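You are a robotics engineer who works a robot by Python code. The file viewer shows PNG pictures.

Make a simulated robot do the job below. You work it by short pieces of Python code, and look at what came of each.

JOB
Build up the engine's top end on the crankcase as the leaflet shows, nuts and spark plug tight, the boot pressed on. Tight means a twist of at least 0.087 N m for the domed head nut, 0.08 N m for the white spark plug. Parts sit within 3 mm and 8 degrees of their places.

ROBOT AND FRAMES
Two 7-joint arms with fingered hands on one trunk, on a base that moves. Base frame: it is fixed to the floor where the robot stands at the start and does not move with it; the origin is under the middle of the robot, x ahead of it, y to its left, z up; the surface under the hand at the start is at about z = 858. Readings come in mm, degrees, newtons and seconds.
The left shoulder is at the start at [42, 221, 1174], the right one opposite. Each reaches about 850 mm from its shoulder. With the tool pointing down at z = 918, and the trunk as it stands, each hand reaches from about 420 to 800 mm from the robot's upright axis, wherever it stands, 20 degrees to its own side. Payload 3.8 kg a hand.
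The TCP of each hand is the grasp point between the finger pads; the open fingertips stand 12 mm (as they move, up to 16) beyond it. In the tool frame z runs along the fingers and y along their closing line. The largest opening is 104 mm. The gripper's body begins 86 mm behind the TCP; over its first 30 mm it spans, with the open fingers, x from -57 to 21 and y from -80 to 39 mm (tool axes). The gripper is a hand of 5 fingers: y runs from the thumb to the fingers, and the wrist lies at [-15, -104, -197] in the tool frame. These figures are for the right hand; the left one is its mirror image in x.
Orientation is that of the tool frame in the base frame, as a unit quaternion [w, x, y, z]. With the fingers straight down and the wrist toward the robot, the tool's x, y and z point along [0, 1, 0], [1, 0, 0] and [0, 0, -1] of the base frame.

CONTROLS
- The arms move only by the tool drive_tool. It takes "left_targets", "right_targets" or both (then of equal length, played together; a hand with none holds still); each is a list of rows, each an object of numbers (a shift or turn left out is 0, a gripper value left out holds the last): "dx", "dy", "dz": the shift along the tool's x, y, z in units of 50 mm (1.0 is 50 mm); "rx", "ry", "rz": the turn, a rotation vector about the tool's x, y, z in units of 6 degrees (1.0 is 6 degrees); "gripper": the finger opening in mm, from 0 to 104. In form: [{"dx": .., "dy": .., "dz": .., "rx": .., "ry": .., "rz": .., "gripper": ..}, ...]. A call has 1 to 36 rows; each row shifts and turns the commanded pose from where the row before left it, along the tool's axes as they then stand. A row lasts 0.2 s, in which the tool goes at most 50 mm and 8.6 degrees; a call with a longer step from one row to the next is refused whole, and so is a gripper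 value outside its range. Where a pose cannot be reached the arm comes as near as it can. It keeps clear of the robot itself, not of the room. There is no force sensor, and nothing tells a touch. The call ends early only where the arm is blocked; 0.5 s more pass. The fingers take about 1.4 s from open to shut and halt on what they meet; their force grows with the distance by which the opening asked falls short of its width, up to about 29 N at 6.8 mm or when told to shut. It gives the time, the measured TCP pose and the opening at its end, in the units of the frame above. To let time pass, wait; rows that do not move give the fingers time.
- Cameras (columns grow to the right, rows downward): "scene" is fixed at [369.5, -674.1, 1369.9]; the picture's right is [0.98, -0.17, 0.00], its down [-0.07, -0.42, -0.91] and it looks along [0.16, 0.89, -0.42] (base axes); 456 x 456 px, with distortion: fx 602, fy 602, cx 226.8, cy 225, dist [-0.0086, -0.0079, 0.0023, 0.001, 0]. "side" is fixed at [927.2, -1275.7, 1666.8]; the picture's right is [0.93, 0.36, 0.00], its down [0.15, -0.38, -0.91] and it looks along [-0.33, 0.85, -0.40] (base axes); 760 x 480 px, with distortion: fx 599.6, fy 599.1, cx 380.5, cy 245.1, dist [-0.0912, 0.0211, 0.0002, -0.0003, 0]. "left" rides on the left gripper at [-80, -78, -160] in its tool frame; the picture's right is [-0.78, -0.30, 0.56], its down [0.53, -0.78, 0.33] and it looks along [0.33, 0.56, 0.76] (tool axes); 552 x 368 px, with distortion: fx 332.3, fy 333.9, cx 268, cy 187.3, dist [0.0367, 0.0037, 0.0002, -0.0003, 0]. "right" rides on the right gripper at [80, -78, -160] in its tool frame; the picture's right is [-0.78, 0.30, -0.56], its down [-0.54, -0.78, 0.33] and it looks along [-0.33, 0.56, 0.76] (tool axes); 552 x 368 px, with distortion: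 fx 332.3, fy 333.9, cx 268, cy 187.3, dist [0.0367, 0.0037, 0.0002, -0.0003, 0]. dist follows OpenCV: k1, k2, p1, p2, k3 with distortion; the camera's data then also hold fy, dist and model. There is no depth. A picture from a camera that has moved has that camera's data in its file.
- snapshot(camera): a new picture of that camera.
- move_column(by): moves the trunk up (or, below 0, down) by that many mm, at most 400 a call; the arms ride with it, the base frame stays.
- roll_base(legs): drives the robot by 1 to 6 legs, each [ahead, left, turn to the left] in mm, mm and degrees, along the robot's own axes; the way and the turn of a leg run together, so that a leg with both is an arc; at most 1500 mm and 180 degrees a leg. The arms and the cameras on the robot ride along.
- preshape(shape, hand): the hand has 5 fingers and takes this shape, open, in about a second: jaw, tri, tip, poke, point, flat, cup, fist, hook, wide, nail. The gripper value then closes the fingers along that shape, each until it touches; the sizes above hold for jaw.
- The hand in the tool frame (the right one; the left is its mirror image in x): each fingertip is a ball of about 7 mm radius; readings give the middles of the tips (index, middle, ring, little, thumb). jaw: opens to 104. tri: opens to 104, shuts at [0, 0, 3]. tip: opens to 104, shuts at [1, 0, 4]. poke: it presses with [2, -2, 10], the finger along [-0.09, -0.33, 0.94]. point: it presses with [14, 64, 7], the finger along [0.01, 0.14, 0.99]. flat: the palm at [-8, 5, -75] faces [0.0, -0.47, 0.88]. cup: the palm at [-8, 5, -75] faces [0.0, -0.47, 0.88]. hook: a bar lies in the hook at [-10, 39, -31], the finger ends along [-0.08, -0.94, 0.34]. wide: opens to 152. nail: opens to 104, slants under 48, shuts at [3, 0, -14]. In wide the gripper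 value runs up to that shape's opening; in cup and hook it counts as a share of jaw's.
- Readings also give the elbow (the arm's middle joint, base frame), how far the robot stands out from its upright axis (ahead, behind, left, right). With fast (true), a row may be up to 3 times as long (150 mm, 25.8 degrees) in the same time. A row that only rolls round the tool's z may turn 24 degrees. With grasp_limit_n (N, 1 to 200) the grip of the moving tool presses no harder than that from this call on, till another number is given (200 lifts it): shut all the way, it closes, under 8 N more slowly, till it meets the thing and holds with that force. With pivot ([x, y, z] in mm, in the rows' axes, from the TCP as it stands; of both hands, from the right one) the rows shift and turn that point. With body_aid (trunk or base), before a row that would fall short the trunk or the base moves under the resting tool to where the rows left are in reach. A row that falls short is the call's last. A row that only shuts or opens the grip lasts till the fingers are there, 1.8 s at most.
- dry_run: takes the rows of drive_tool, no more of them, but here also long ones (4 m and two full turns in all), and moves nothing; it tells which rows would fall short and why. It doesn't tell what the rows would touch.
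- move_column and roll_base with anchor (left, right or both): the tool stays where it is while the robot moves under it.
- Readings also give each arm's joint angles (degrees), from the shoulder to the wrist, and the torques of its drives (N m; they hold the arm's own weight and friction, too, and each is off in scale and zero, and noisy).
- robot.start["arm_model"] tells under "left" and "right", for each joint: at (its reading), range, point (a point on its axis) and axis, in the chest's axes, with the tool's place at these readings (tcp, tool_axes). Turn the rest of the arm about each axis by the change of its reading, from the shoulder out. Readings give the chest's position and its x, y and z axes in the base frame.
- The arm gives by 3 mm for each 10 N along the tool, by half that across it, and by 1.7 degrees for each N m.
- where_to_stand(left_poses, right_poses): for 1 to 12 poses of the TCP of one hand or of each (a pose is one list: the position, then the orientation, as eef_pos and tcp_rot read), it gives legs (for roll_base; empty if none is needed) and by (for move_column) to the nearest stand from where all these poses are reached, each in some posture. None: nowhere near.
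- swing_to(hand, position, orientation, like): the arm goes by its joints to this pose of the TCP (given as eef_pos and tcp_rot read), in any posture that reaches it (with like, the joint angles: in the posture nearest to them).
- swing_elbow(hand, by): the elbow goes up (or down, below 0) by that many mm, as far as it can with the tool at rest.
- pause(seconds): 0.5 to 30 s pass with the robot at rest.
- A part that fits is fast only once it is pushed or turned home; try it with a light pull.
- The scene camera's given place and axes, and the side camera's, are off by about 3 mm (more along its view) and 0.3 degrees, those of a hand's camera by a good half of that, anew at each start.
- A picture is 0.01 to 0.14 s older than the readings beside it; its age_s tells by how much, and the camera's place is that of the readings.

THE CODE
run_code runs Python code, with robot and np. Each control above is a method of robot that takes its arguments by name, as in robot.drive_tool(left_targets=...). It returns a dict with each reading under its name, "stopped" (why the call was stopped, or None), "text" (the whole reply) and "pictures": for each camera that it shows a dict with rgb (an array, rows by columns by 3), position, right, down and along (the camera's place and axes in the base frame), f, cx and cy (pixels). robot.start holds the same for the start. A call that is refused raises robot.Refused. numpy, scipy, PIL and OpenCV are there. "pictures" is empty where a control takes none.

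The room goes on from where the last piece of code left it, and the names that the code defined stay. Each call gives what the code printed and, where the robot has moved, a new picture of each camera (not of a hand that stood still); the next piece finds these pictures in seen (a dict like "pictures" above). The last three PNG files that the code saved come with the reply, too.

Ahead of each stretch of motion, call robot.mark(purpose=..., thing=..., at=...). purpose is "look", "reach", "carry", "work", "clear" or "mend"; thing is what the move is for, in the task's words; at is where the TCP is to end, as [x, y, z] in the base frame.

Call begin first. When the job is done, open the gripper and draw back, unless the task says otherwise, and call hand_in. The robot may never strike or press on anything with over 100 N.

Request:
begin()

```text
The code runs in /workdir/runs/start0.
time_s: 0.0
left_eef_pos: [462.0, 287.1, 1176.1]
left_tcp_rot: [-0.001, 0.707, 0.707, 0.0]
left_gripper_width: 103.7
left_shape: jaw
left_fingertips: [[-5.4, 58.1, 3.3], [11.0, 58.4, 3.8], [27.8, 60.5, 0.6], [43.2, 56.9, -19.5], [-0.2, -58.9, 2.1]]
left_joint angles: [68.5, 52.1, -16.3, 115.4, 62.8, -115.2, 33.1]
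left_joint torques: [11.23, 3.16, 4.3, 0.76, -0.31, 0.61, -0.01]
left_elbow: [219.7, 447.6, 1113.9]
right_eef_pos: [481.0, -161.1, 1271.8]
right_tcp_rot: [-0.001, 0.707, 0.707, -0.001]
right_gripper_width: 103.6
right_shape: jaw
right_fingertips: [[6.1, 57.8, 2.8], [-11.3, 58.6, 3.4], [-27.8, 59.0, -0.3], [-43.0, 56.6, -19.1], [-0.5, -58.7, 1.0]]
right_joint angles: [109.2, 40.3, -53.3, 99.3, -106.0, 112.3, -130.1]
right_joint torques: [11.66, -2.37, 4.12, -1.54, -0.5, -0.54, -0.1]
right_elbow: [271.5, -393.1, 1245.8]
trunk travel left (down, up): [-250.0, 206.0]
robot x, y, heading: [-1.4, 1.1, 0.0]
stands out: [557.0, 321.0, 526.0, 471.0]
chest position: [2.9, -0.2, 1177.8]
chest axes: [[0.9936, 0.0, -0.113], [0.0, 1.0, 0.0], [0.113, 0.0, 0.9936]]
at 0 s; pictures: scene, right, left, side
```

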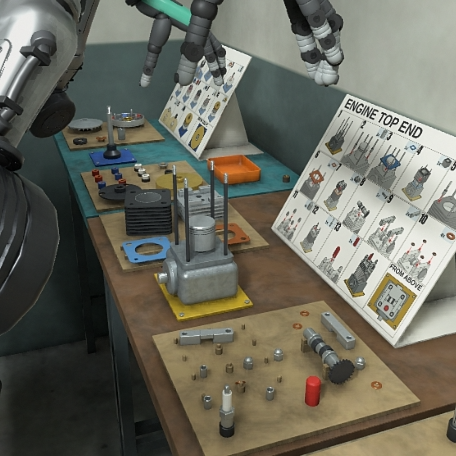

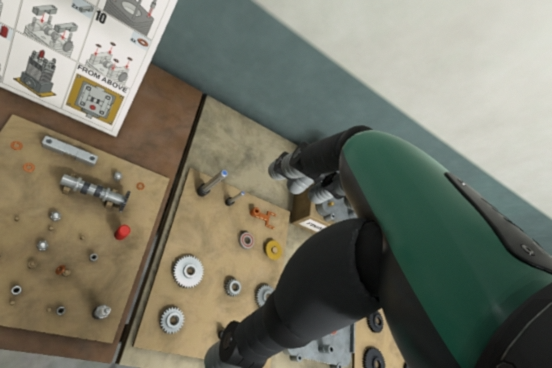

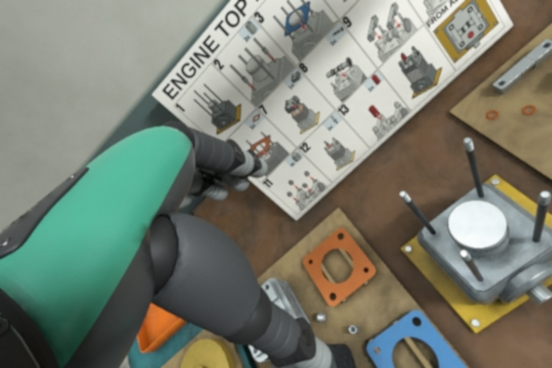

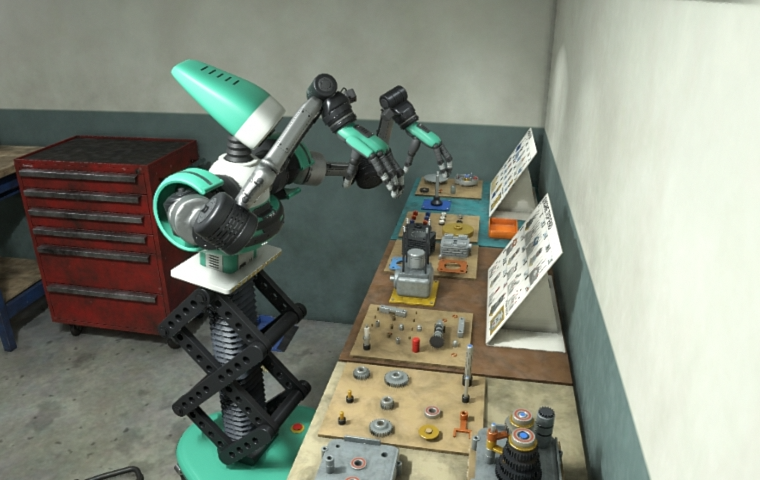

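```python
import cv2, os, json
from PIL import Image
print(robot.start.keys())
for k,v in robot.start['pictures'].items():
    print(k, {a:(b if a!='rgb' else b.shape) for a,b in v.items()})
print(json.dumps(robot.start['arm_model']))
print(os.getcwd(), os.listdir('.'))
def crop(img, box, s, name):
    x0,y0,x1,y1=box
    im=Image.fromarray(img[y0:y1,x0:x1]).resize((int((x1-x0)*s),int((y1-y0)*s)),Image.LANCZOS)
    im.save(name)
P=robot.start['pictures']
crop(P['scene']['rgb'],(260,80,456,360),5,'a.png')
crop(P['scene']['rgb'],(90,140,290,330),6,'b.png')
crop(P['scene']['rgb'],(140,290,430,456),5,'c.png')
```

```text
dict_keys(['stopped', 'text', 'time_s', 'left_eef_pos', 'left_tcp_rot', 'left_gripper_width', 'left_shape', 'left_fingertips', 'left_joint angles', 'left_joint torques', 'left_elbow', 'right_eef_pos', 'right_tcp_rot', 'right_gripper_width', 'right_shape', 'right_fingertips', 'right_joint angles', 'right_joint torques', 'right_elbow', 'trunk travel left (down, up)', 'robot x, y, heading', 'stands out', 'chest position', 'chest axes', 'pictures', 'arm_model'])
scene {'position': array([ 369.5, -674.1, 1369.9]), 'right': array([ 0.9849, -0.1732,  0.    ]), 'down': array([-0.0734, -0.4172, -0.9058]), 'along': array([ 0.1569,  0.8921, -0.4236]), 'f': 602.0, 'cx': 226.8, 'cy': 225.0, 'fy': 602.0, 'dist': array([-0.0086, -0.0079,  0.0023,  0.001 ,  0.    ]), 'model': 'radial', 'age_s': 0.052, 'rgb': (456, 456, 3)}
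right {'position': array([ 402.4,  -81.2, 1430.6]), 'right': array([ 0.298 , -0.7761,  0.5558]), 'down': array([-0.7773, -0.5353, -0.3306]), 'along': array([ 0.5541, -0.3335, -0.7627]), 'f': 332.3, 'cx': 268.0, 'cy': 187.3, 'fy': 333.9, 'dist': array([ 0.0367,  0.0037,  0.0002, -0.0003,  0.    ]), 'model': 'radial', 'age_s': 0.041, 'rgb': (368, 552, 3)}
left {'position': array([ 385.5,  207. , 1336.5]), 'right': array([-0.2968, -0.776 , -0.5564]), 'down': array([-0.777 ,  0.535 , -0.3317]), 'along': array([ 0.5551,  0.3338, -0.7618]), 'f': 332.3, 'cx': 268.0, 'cy': 187.3, 'fy': 333.9, 'dist': array([ 0.0367,  0.0037,  0.0002, -0.0003,  0.    ]), 'model': 'radial', 'age_s': 0.048, 'rgb': (368, 552, 3)}
side {'position': array([  927.2, -1275.7,  1666.8]), 'right': array([0.9321, 0.3622, 0.    ]), 'down': array([ 0.1462, -0.3763, -0.9149]), 'along': array([-0.3314,  0.8527, -0.4037]), 'f': 599.6, 'cx': 380.5, 'cy': 245.1, 'fy': 599.1, 'dist': array([-0.0912,  0.0211,  0.0002, -0.0003,  0.    ]), 'model': 'radial', 'age_s': 0.04, 'rgb': (480, 760, 3)}
{"left": {"at": [68.55, 52.09, -16.28, 115.41, 62.77, -115.17, 33.09], "range": [[-66.0, 170.0], [-23.0, 147.0], [-147.0, 147.0], [2.0, 144.0], [-164.0, 164.0], [-115.0, 115.0], [-172.0, 172.0]], "point": [[39.7, 152.0, 0.2], [39.7, 221.1, 0.2], [89.8, 290.2, -19.4], [223.1, 446.4, -41.3], [272.5, 413.4, 50.2], [330.0, 303.2, 235.4], [367.8, 303.2, 195.5]], "axis": [[0.0, -1.0, 0.0], [0.3655, 0.0, 0.9308], [-0.5719, -0.789, 0.2245], [0.6025, -0.5897, -0.5377], [-0.2575, 0.4941, -0.8304], [-0.396, -0.8379, -0.3757], [-0.6882, -0.0001, 0.7255]], "slides": [false, false, false, false, false, false, false], "tcp": [456.0, 288.2, 51.2], "tool_axes": [[-0.0002, 1.0, -0.0001], [0.9936, 0.0002, 0.113], [0.113, -0.0001, -0.9936]]}, "right":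 {"at": [109.22, 40.26, -53.28, 99.26, -105.99, 112.26, -130.12], "range": [[-66.0, 170.0], [-23.0, 147.0], [-147.0, 147.0], [2.0, 144.0], [-164.0, 164.0], [-115.0, 115.0], [-172.0, 172.0]], "point": [[39.7, -152.1, 0.2], [39.7, -221.1, 0.2], [102.8, -277.8, 22.3], [258.7, -391.8, 95.4], [299.2, -333.4, 178.1], [337.7, -175.6, 331.0], [375.5, -175.6, 291.0]], "axis": [[0.0, -1.0, 0.0], [0.3295, 0.0, -0.9442], [0.7205, -0.6462, 0.2514], [-0.6289, -0.4564, 0.6294], [0.1723, 0.7077, 0.6852], [-0.5556, 0.6442, -0.5256], [0.6876, 0.0005, -0.7261]], "slides": [false, false, false, false, false, false, false], "tcp": [463.6, -160.5, 146.7], "tool_axes": [[-0.0005, 1.0, 0.0002], [0.9937, 0.0005, 0.1121], [0.1121, 0.0003, -0.9937]]}}
/workdir/runs/start0 ['now.json', '.link', '.new', '.mark', '.shown', 'printed.txt', 'pics']
at 0 s; pictures: a.png, b.png, c.png
```

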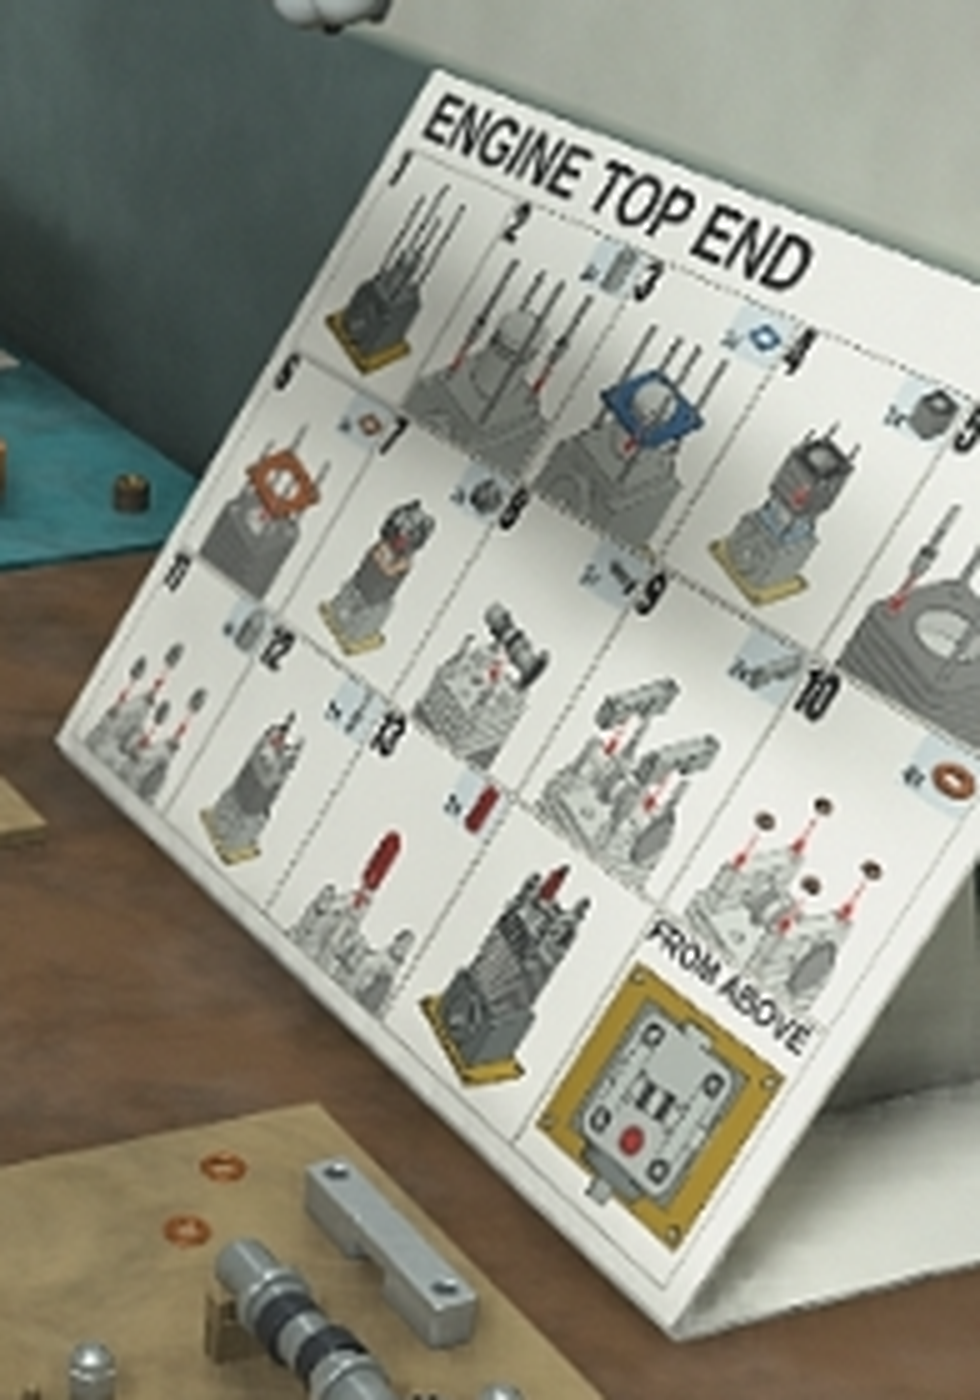

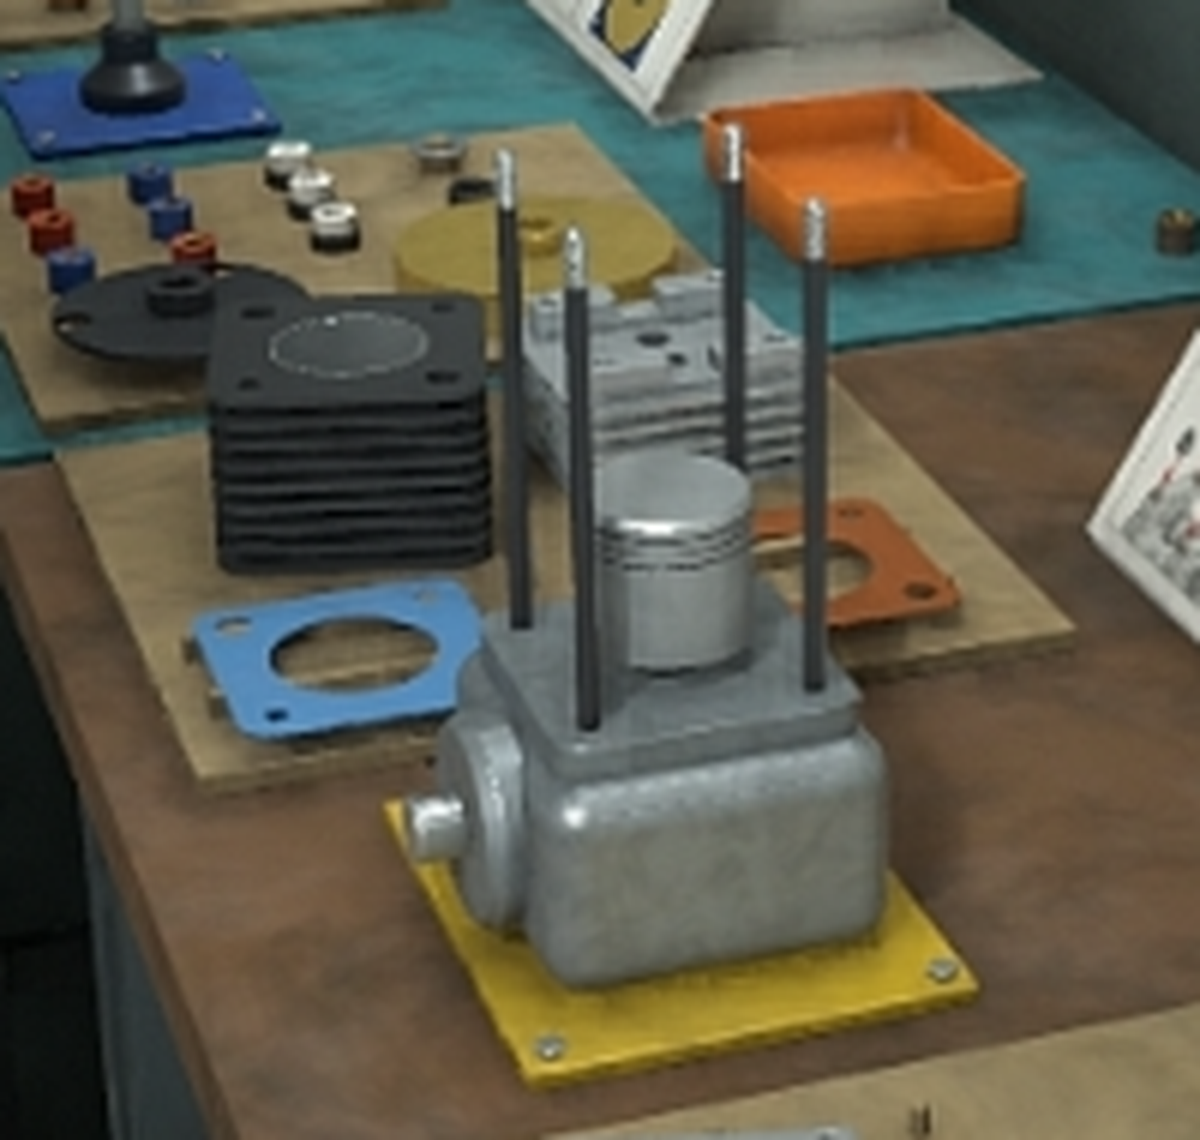

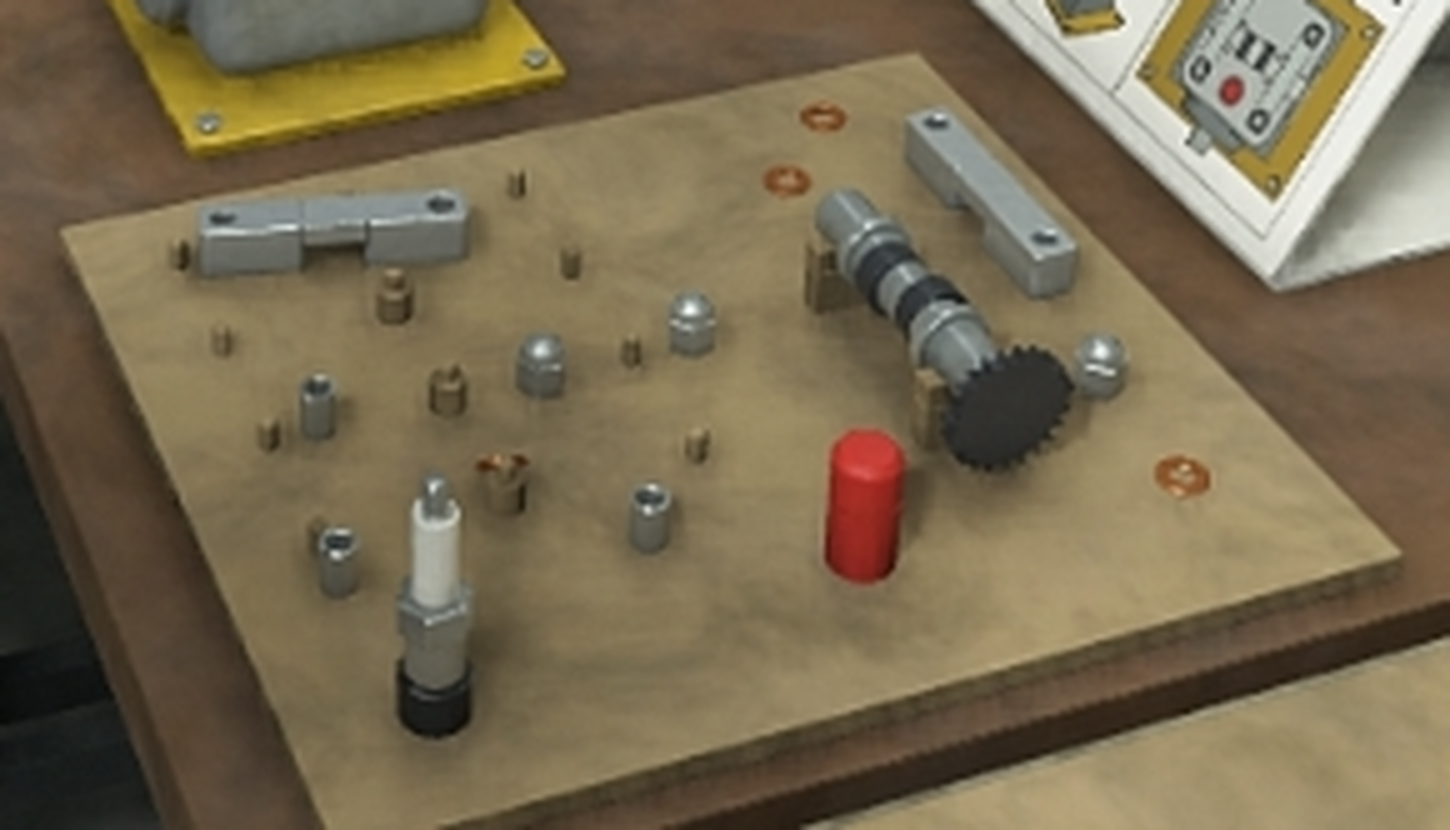

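```python
crop(P['left']['rgb'],(140,0,552,230),3.5,'a.png')
crop(P['left']['rgb'],(230,110,552,368),4.5,'b.png')
crop(P['right']['rgb'],(0,0,220,368),4,'c.png')
```

```text
at 0 s; pictures: a.png, b.png, c.png
```

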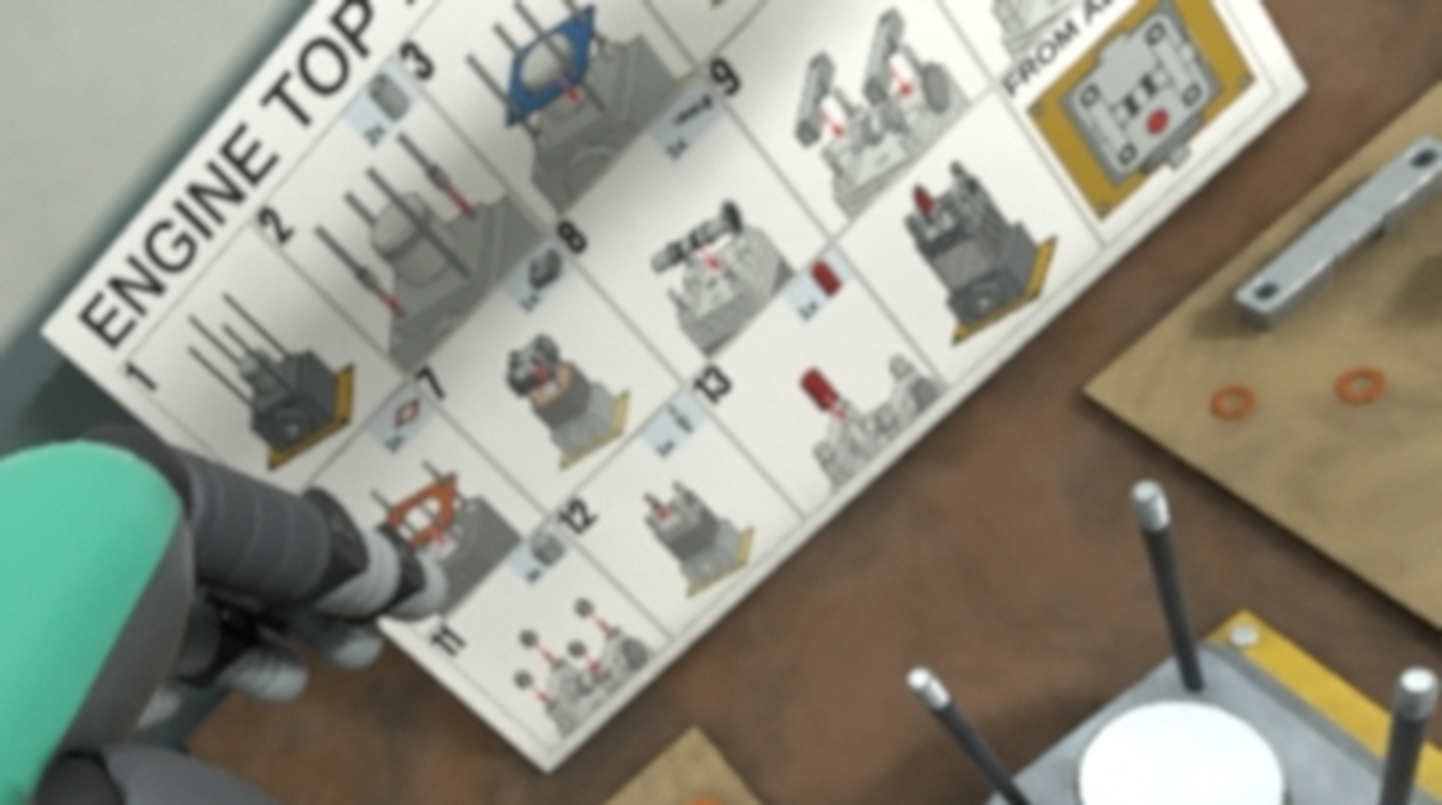

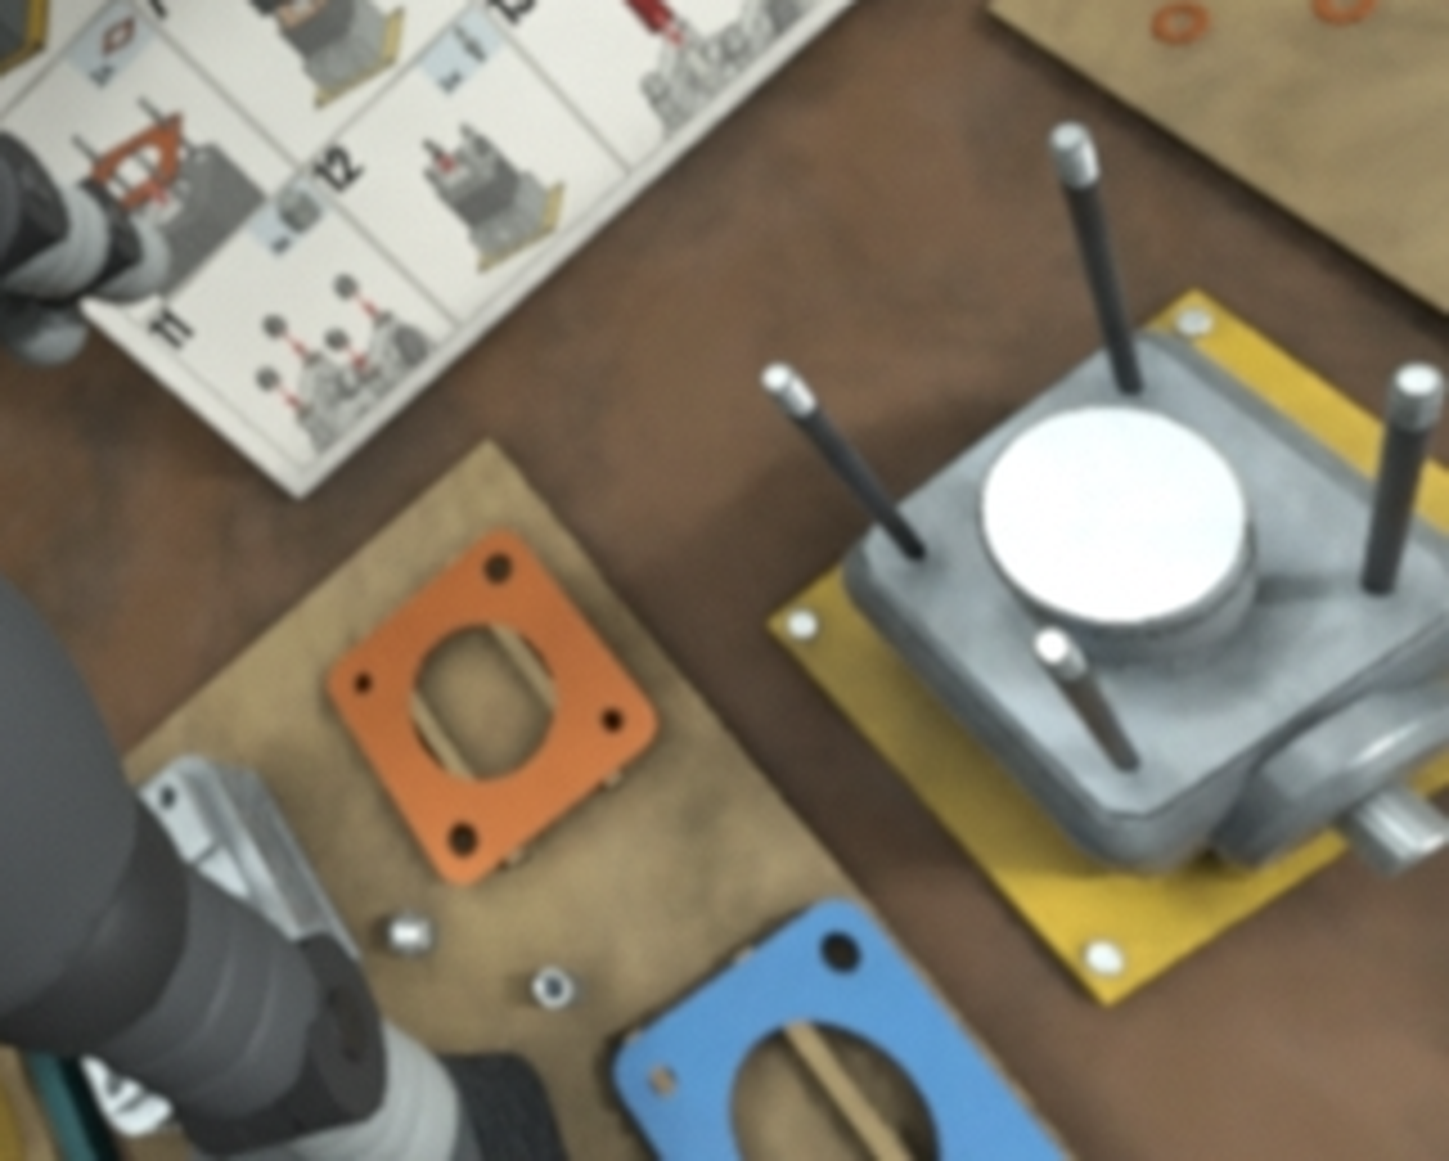

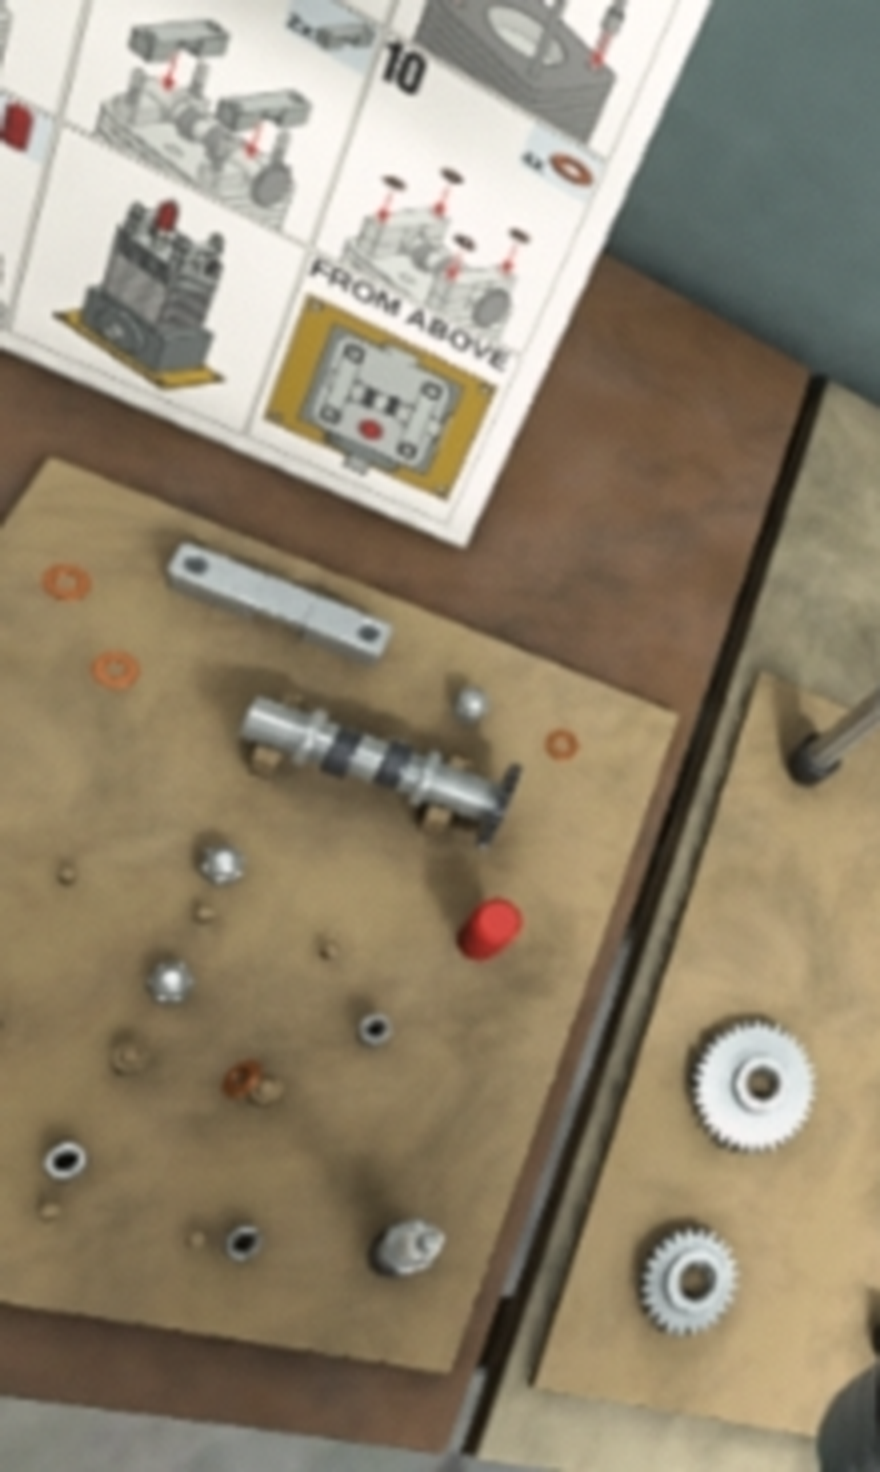

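```python
crop(P['side']['rgb'],(335,190,580,380),6,'a.png')
```

```text
at 0 s; pictures: a.png
```

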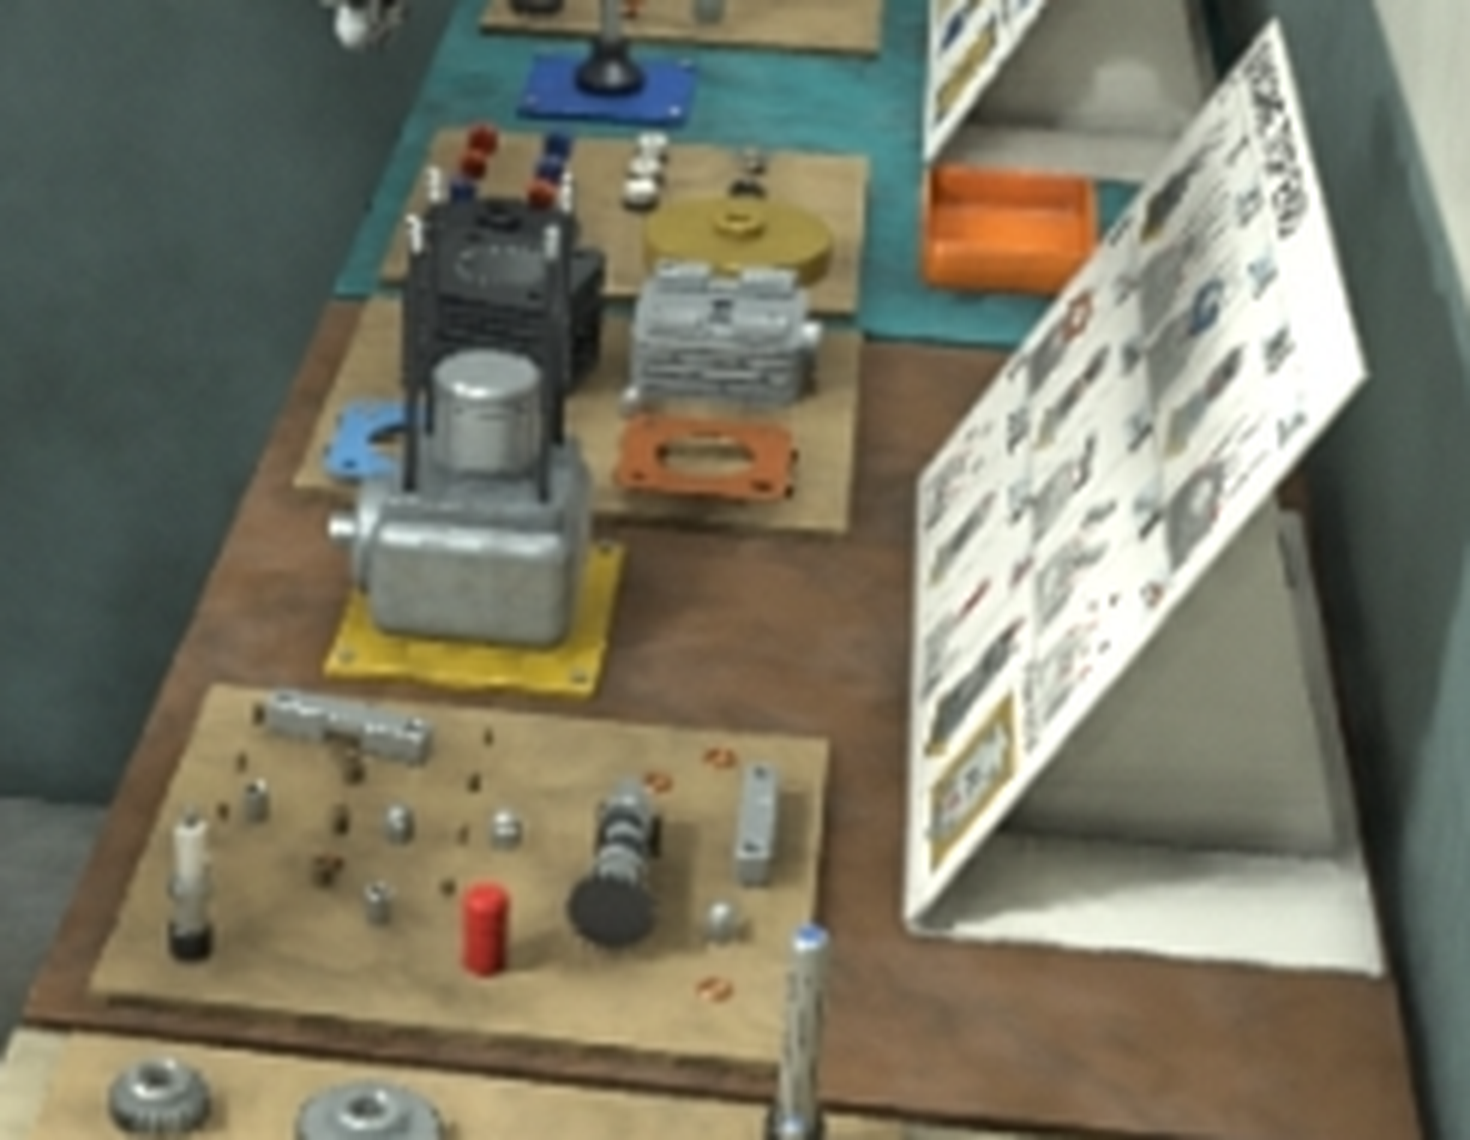

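```python
src = r'''
import cv2, os, json, pickle
import numpy as np
from PIL import Image, ImageDraw
from scipy.spatial.transform import Rotation as Rot
from scipy.optimize import least_squares
np.set_printoptions(precision=2, suppress=True, linewidth=150)
def camR(c):
    R=np.array([c['right'],c['down'],c['along']],float)
    u,s,vt=np.linalg.svd(R); return u@vt
def camK(c): return np.array([[c['f'],0,c['cx']],[0,c.get('fy',c['f']),c['cy']],[0,0,1.]])
def proj(c,X):
    X=np.atleast_2d(np.array(X,float)); Y=(X-c['position'])@camR(c).T
    x=Y[:,0]/Y[:,2]; y=Y[:,1]/Y[:,2]; k1,k2,p1,p2,k3=c['dist']; r2=x*x+y*y
    d=1+k1*r2+k2*r2*r2+k3*r2**3
    xd=x*d+2*p1*x*y+p2*(r2+2*x*x); yd=y*d+p1*(r2+2*y*y)+2*p2*x*y
    o=np.stack([c['f']*xd+c['cx'],c['fy']*yd+c['cy']],1)
    return o[0] if len(o)==1 else o
def ray(c,uv):
    p=cv2.undistortPoints(np.array(uv,float).reshape(-1,1,2),camK(c),np.array(c['dist'],float)).reshape(-1,2)
    d=np.c_[p,np.ones(len(p))]@camR(c); d/=np.linalg.norm(d,axis=1)[:,None]
    return d[0] if len(d)==1 else d
def onz(c,uv,z):
    d=np.atleast_2d(ray(c,uv)); t=(z-c['position'][2])/d[:,2]
    o=c['position']+d*t[:,None]
    return o[0] if len(o)==1 else o
def tri(obs):
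    A=np.zeros((3,3)); b=np.zeros(3)
    for c,uv in obs:
        d=ray(c,uv); M=np.eye(3)-np.outer(d,d); A+=M; b+=M@c['position']
    X=np.linalg.solve(A,b)
    r=least_squares(lambda X: np.concatenate([proj(c,X)-uv for c,uv in obs]),X)
    return r.x, r.fun
def zoom(c,box,s,name=None,pts=None,lines=None,tick=10,gain=1.0,gamma=1.0):
    img=c['rgb'] if isinstance(c,dict) else c
    x0,y0,x1,y1=[int(v) for v in box]
    x0=max(x0,0);y0=max(y0,0);x1=min(x1,img.shape[1]);y1=min(y1,img.shape[0])
    a=img[y0:y1,x0:x1]
    if gain!=1 or gamma!=1: a=np.clip(255*(a/255.)**gamma*gain,0,255).astype(np.uint8)
    im=Image.fromarray(a).resize((int((x1-x0)*s),int((y1-y0)*s)),Image.BICUBIC)
    d=ImageDraw.Draw(im)
    f=lambda p:((p[0]-x0+.5)*s,(p[1]-y0+.5)*s)
    if tick:
        for x in range((x0//tick+1)*tick,x1,tick):
            u=f((x,0))[0]; d.line([(u,0),(u,8)],fill=(255,255,0)); d.text((u+2,8),str(x),fill=(255,255,0))
            for y in range((y0//tick+1)*tick,y1,tick):
                v=f((0,y))[1]; d.ellipse([u-1,v-1,u+1,v+1],fill=(255,255,0))
        for y in range((y0//tick+1)*tick,y1,tick):
            v=f((0,y))[1]; d.line([(0,v),(8,v)],fill=(255,255,0)); d.text((10,v-5),str(y),fill=(255,255,0))
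    if pts is not None:
        for p in np.atleast_2d(pts):
            u,v=f(p); d.line([(u-5,v),(u+5,v)],fill=(255,0,255)); d.line([(u,v-5),(u,v+5)],fill=(255,0,255))
    if lines is not None:
        cols=[(255,0,0),(0,255,0),(0,255,255),(255,0,255)]
        for L in lines:
            col=cols[0]
            if isinstance(L,tuple): L,k=L; col=cols[k%4]
            d.line([f(p) for p in L],fill=col,width=1)
    if name: im.save(name)
    return im
def sheet(ims,name,cols=None):
    cols=cols or len(ims); rows=-(-len(ims)//cols)
    w=max(i.size[0] for i in ims); h=max(i.size[1] for i in ims)
    S=Image.new('RGB',(w*cols,h*rows))
    for k,i in enumerate(ims): S.paste(i,((k%cols)*w,(k//cols)*h))
    S.save(name)
def circ(C,r,n=48,R=None):
    t=np.linspace(0,2*np.pi,n+1); q=np.c_[r*np.cos(t),r*np.sin(t),0*t]
    if R is not None: q=q@R.T
    return np.array(C,float)+q
def warp(c,O,U,V,w,h,s):
    # picture of the plane O + u*U + v*V (u to the right, v downward), s px per mm
    uu,vv=np.meshgrid((np.arange(int(w*s))+.5)/s,(np.arange(int(h*s))+.5)/s)
    X=np.array(O,float)+uu.reshape(-1,1)*np.array(U,float)+vv.reshape(-1,1)*np.array(V,float)
    p=proj(c,X).reshape(uu.shape+(2,)).astype(np.float32)
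    return cv2.remap(c['rgb'],p[...,0],p[...,1],cv2.INTER_CUBIC)
def top(c,xc,yc,z,half,s,name=None,tick=10,circles=(),gamma=1.0,hy=None):
    # seen from above: up = +x, left = +y
    hy=hy or half
    a=warp(c,[xc+half,yc+hy,z],[0,-1,0],[-1,0,0],2*hy,2*half,s)
    if gamma!=1: a=(255*(a/255.)**gamma).astype(np.uint8)
    im=Image.fromarray(a); d=ImageDraw.Draw(im)
    f=lambda x,y:((yc+hy-y)*s,(xc+half-x)*s)
    if tick:
        for x in range(int((xc-half)//tick+1)*tick,int(xc+half)+1,tick):
            d.text((2,f(x,0)[1]-5),str(x),fill=(255,255,0))
            for y in range(int((yc-hy)//tick+1)*tick,int(yc+hy)+1,tick):
                u,v=f(x,y); d.ellipse([u-1,v-1,u+1,v+1],fill=(255,255,0))
        for y in range(int((yc-hy)//tick+1)*tick,int(yc+hy)+1,tick):
            d.text((f(0,y)[0]-8,2),str(y),fill=(255,255,0))
    for (x,y,r) in circles:
        u,v=f(x,y); d.ellipse([u-r*s,v-r*s,u+r*s,v+r*s],outline=(255,0,255))
    if name: im.save(name)
    return im
'''
open('lib1.py','w').write(src); exec(src)
S0,D0,L0,R0=P['scene'],P['side'],P['left'],P['right']
zoom(S0,(145,155,260,325),8,'a.png')
zoom(L0,(390,125,552,340),6.5,'b.png')
zoom(D0,(383,212,445,310),13,'c.png')
```

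```text
at 0 s; pictures: a.png, b.png, c.png
```

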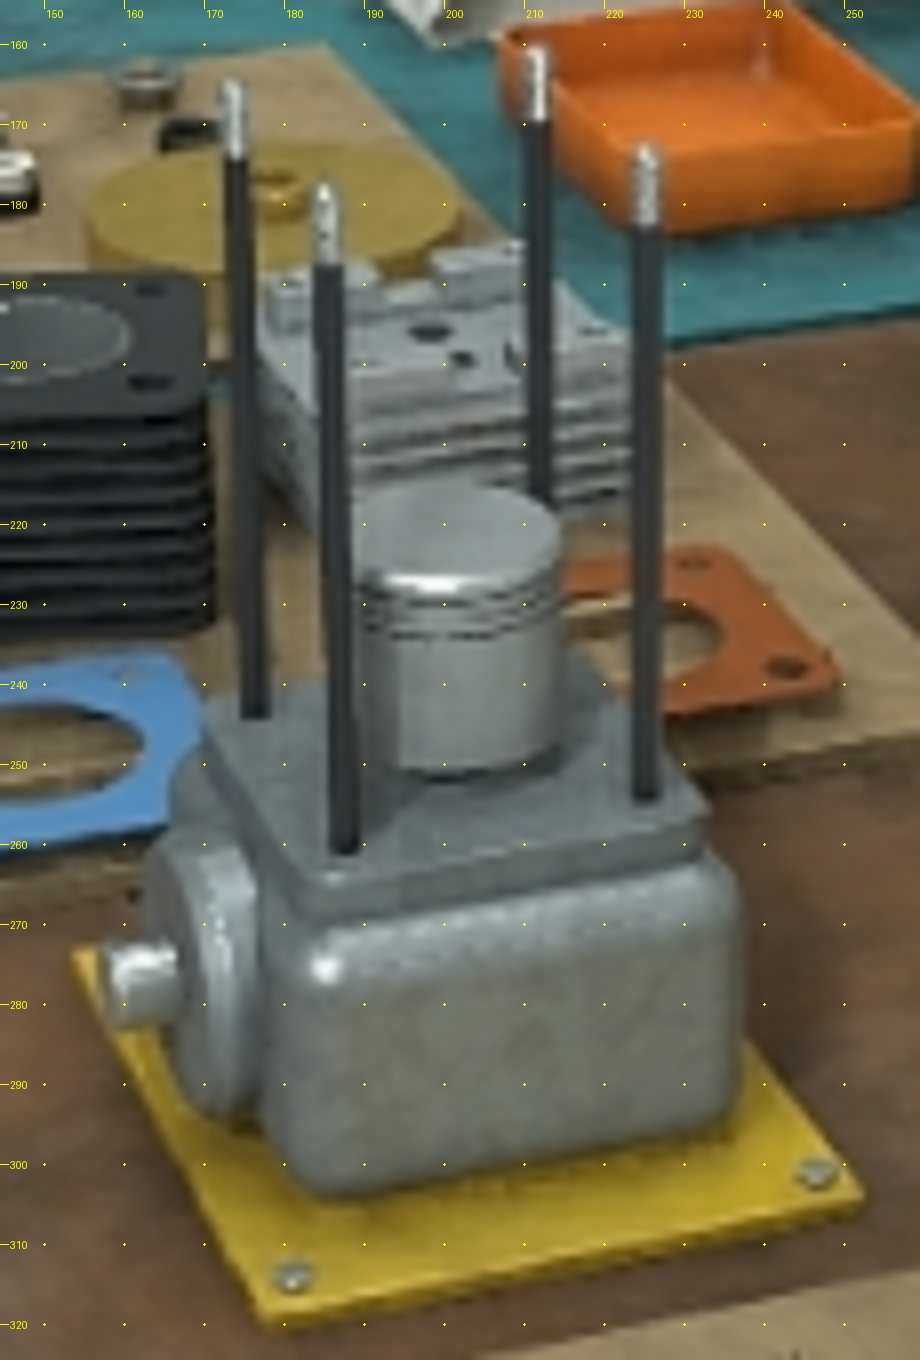

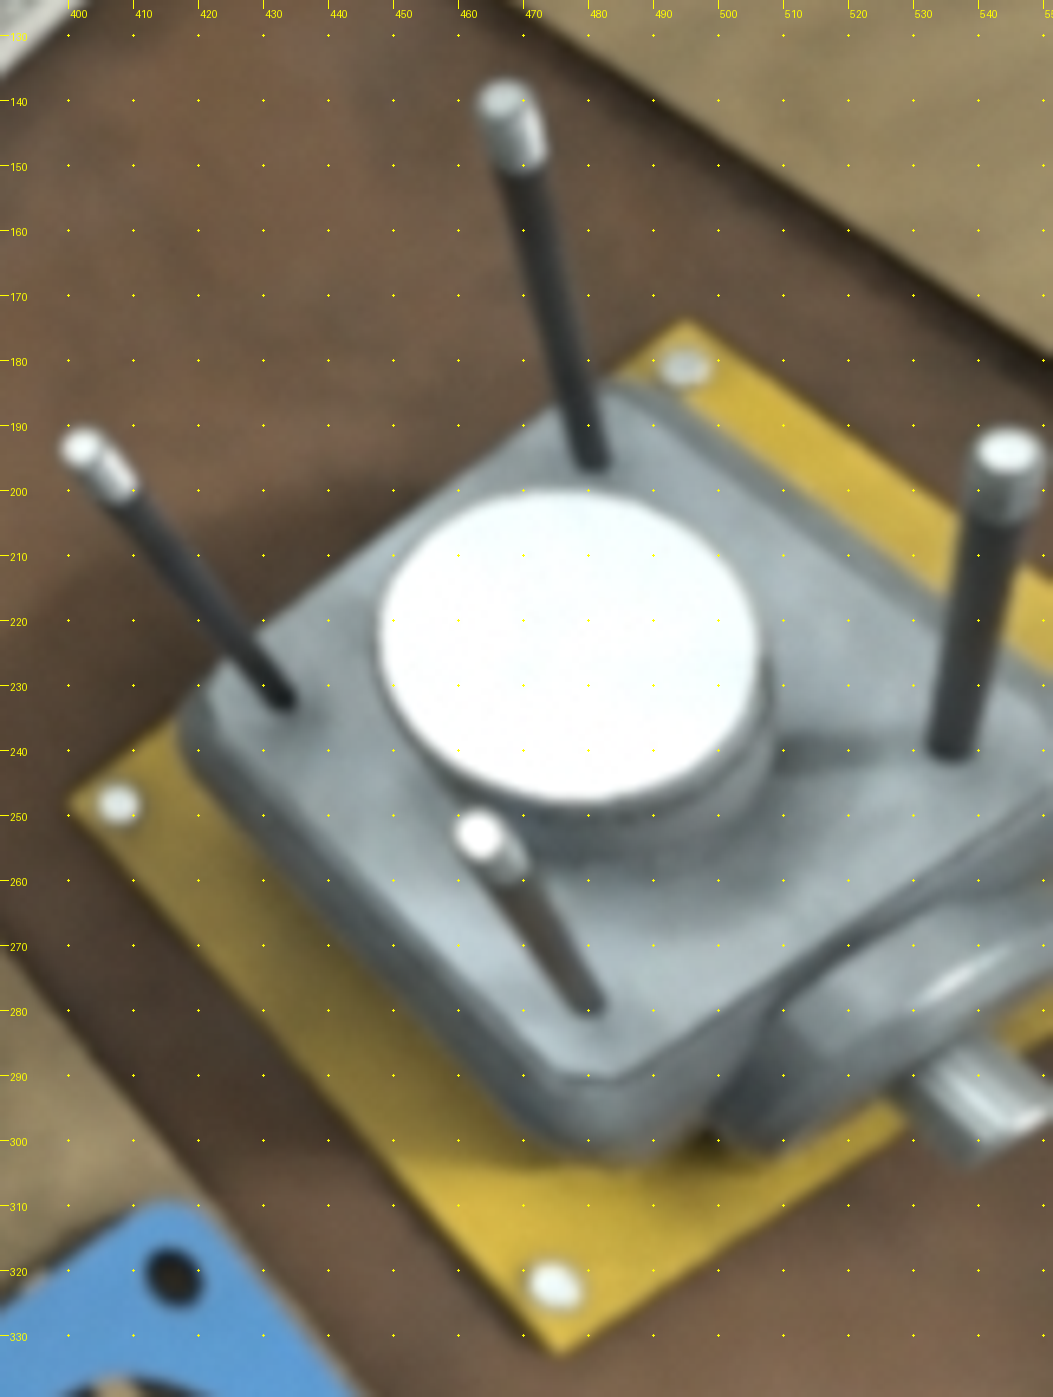

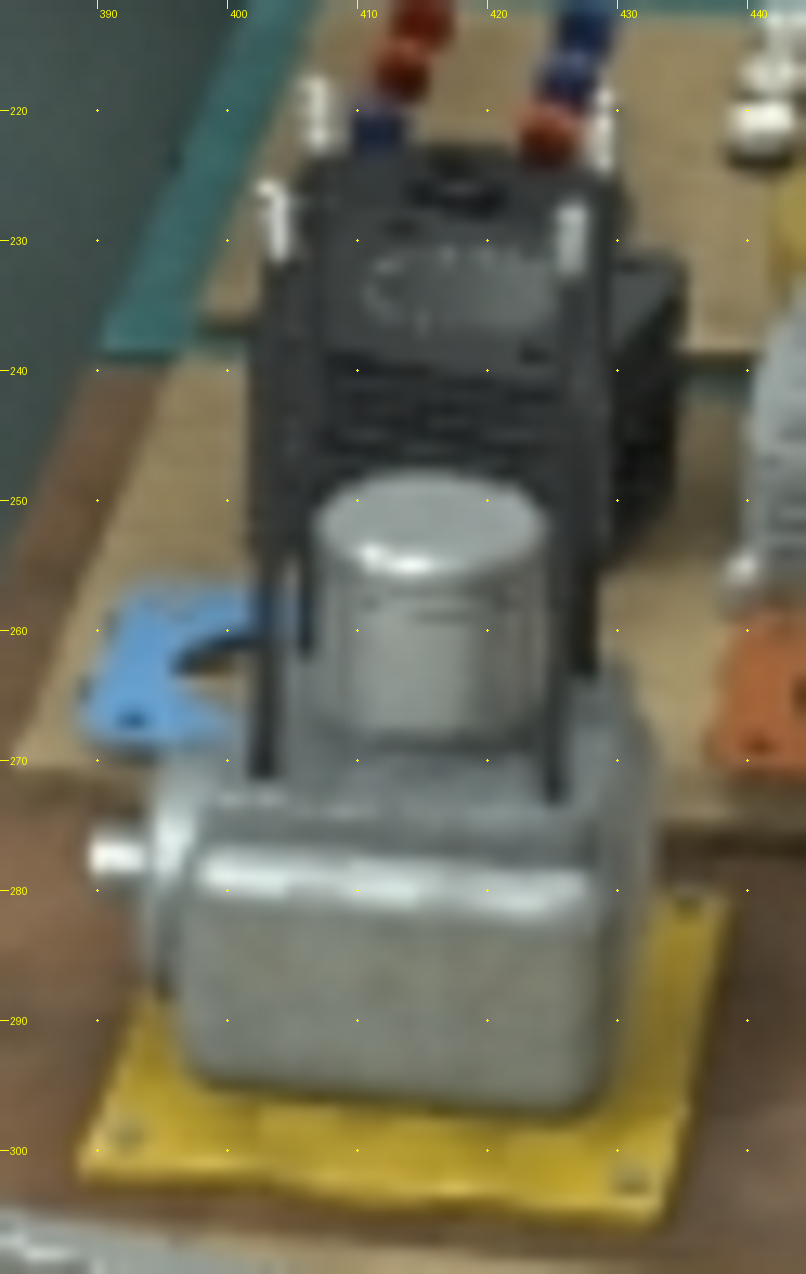

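```python
# studs: NL near-left(+y,-x), FL far-left, NR, FR
obs={
'NLt':[(S0,(173.6,165.3)),(L0,(463.2,252.9)),(D0,(406.7,217.8))],
'FLt':[(S0,(211.6,161.0)),(L0,(402.0,193.3)),(D0,(428.8,219.0))],
'NRt':[(S0,(185.0,178.0)),(L0,(544.5,194.0)),(D0,(403.5,225.8))],
'FRt':[(S0,(225.2,173.2)),(L0,(466.8,139.8)),(D0,(426.5,227.5))],
'NLb':[(S0,(176.5,243.6)),(L0,(480.0,279.0)),(D0,(406.2,262))],
'FLb':[(L0,(433.0,232.0)),(D0,(427.6,263.3))],
'NRb':[(S0,(187.5,260.5)),(L0,(535.6,239.5)),(D0,(402.7,271))],
'FRb':[(S0,(225.1,254.0)),(L0,(480.6,195.6)),(D0,(425.2,272.8))],
'scrFR':[(S0,(246.4,300.6)),(L0,(495,181.2)),(D0,(431,302))],
'scrFL':[(L0,(407.7,248.3)),(D0,(435.5,280.5))],
'scrNR':[(S0,(181,313.6)),(D0,(392.3,298.6))],
'pist':[(S0,(201,221.5)),(L0,(477,223.5)),(D0,(415.6,251.8))],
}
for k,o in obs.items():
    X,r=tri(o); print(k,X,r)
top(R0,530,-170,864,150,4,'a.png',tick=20)
top(S0,530,-170,864,150,4,'b.png',tick=20)
top(L0,530,300,868,150,4,'c.png',tick=20)
```

```text
NLt [ 440.64  203.97 1062.07] [-0.13 -0.57  0.56  0.49  3.44  0.48]
FLt [ 501.44  215.64 1062.37] [-0.18 -1.14  0.86  0.66  3.53  0.65]
NRt [ 452.06  142.95 1062.97] [ 0.26 -0.54  0.57  0.61  3.42  0.38]
FRt [ 512.88  154.62 1062.82] [ 0.04 -0.89  0.81  0.69  3.37  0.31]
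NLb [439.58 203.9  926.64] [-0.6  -0.16  0.45  0.23  2.65  0.17]
FLb [499.75 215.38 930.39] [ 0.71  0.58  2.53 -0.65]
NRb [451.43 143.15 927.03] [-0.11 -0.4   0.64  0.58  3.15  0.46]
FRb [512.12 154.76 927.07] [-0.27 -0.55  0.73  0.54  2.78  0.42]
scrFR [540.99 123.14 857.43] [-0.16 -0.54  0.9   0.7   2.81  0.33]
scrFL [515.43 254.86 859.71] [ 0.93  0.75  2.8  -0.79]
scrNR [433.51  85.23 868.5 ] [-0.01  0.22  0.13 -0.39]
pist [476.44 178.22 975.16] [-1.16 -0.25  0.45  0.06  3.15  0.39]
at 0 s; pictures: a.png, b.png, c.png
```

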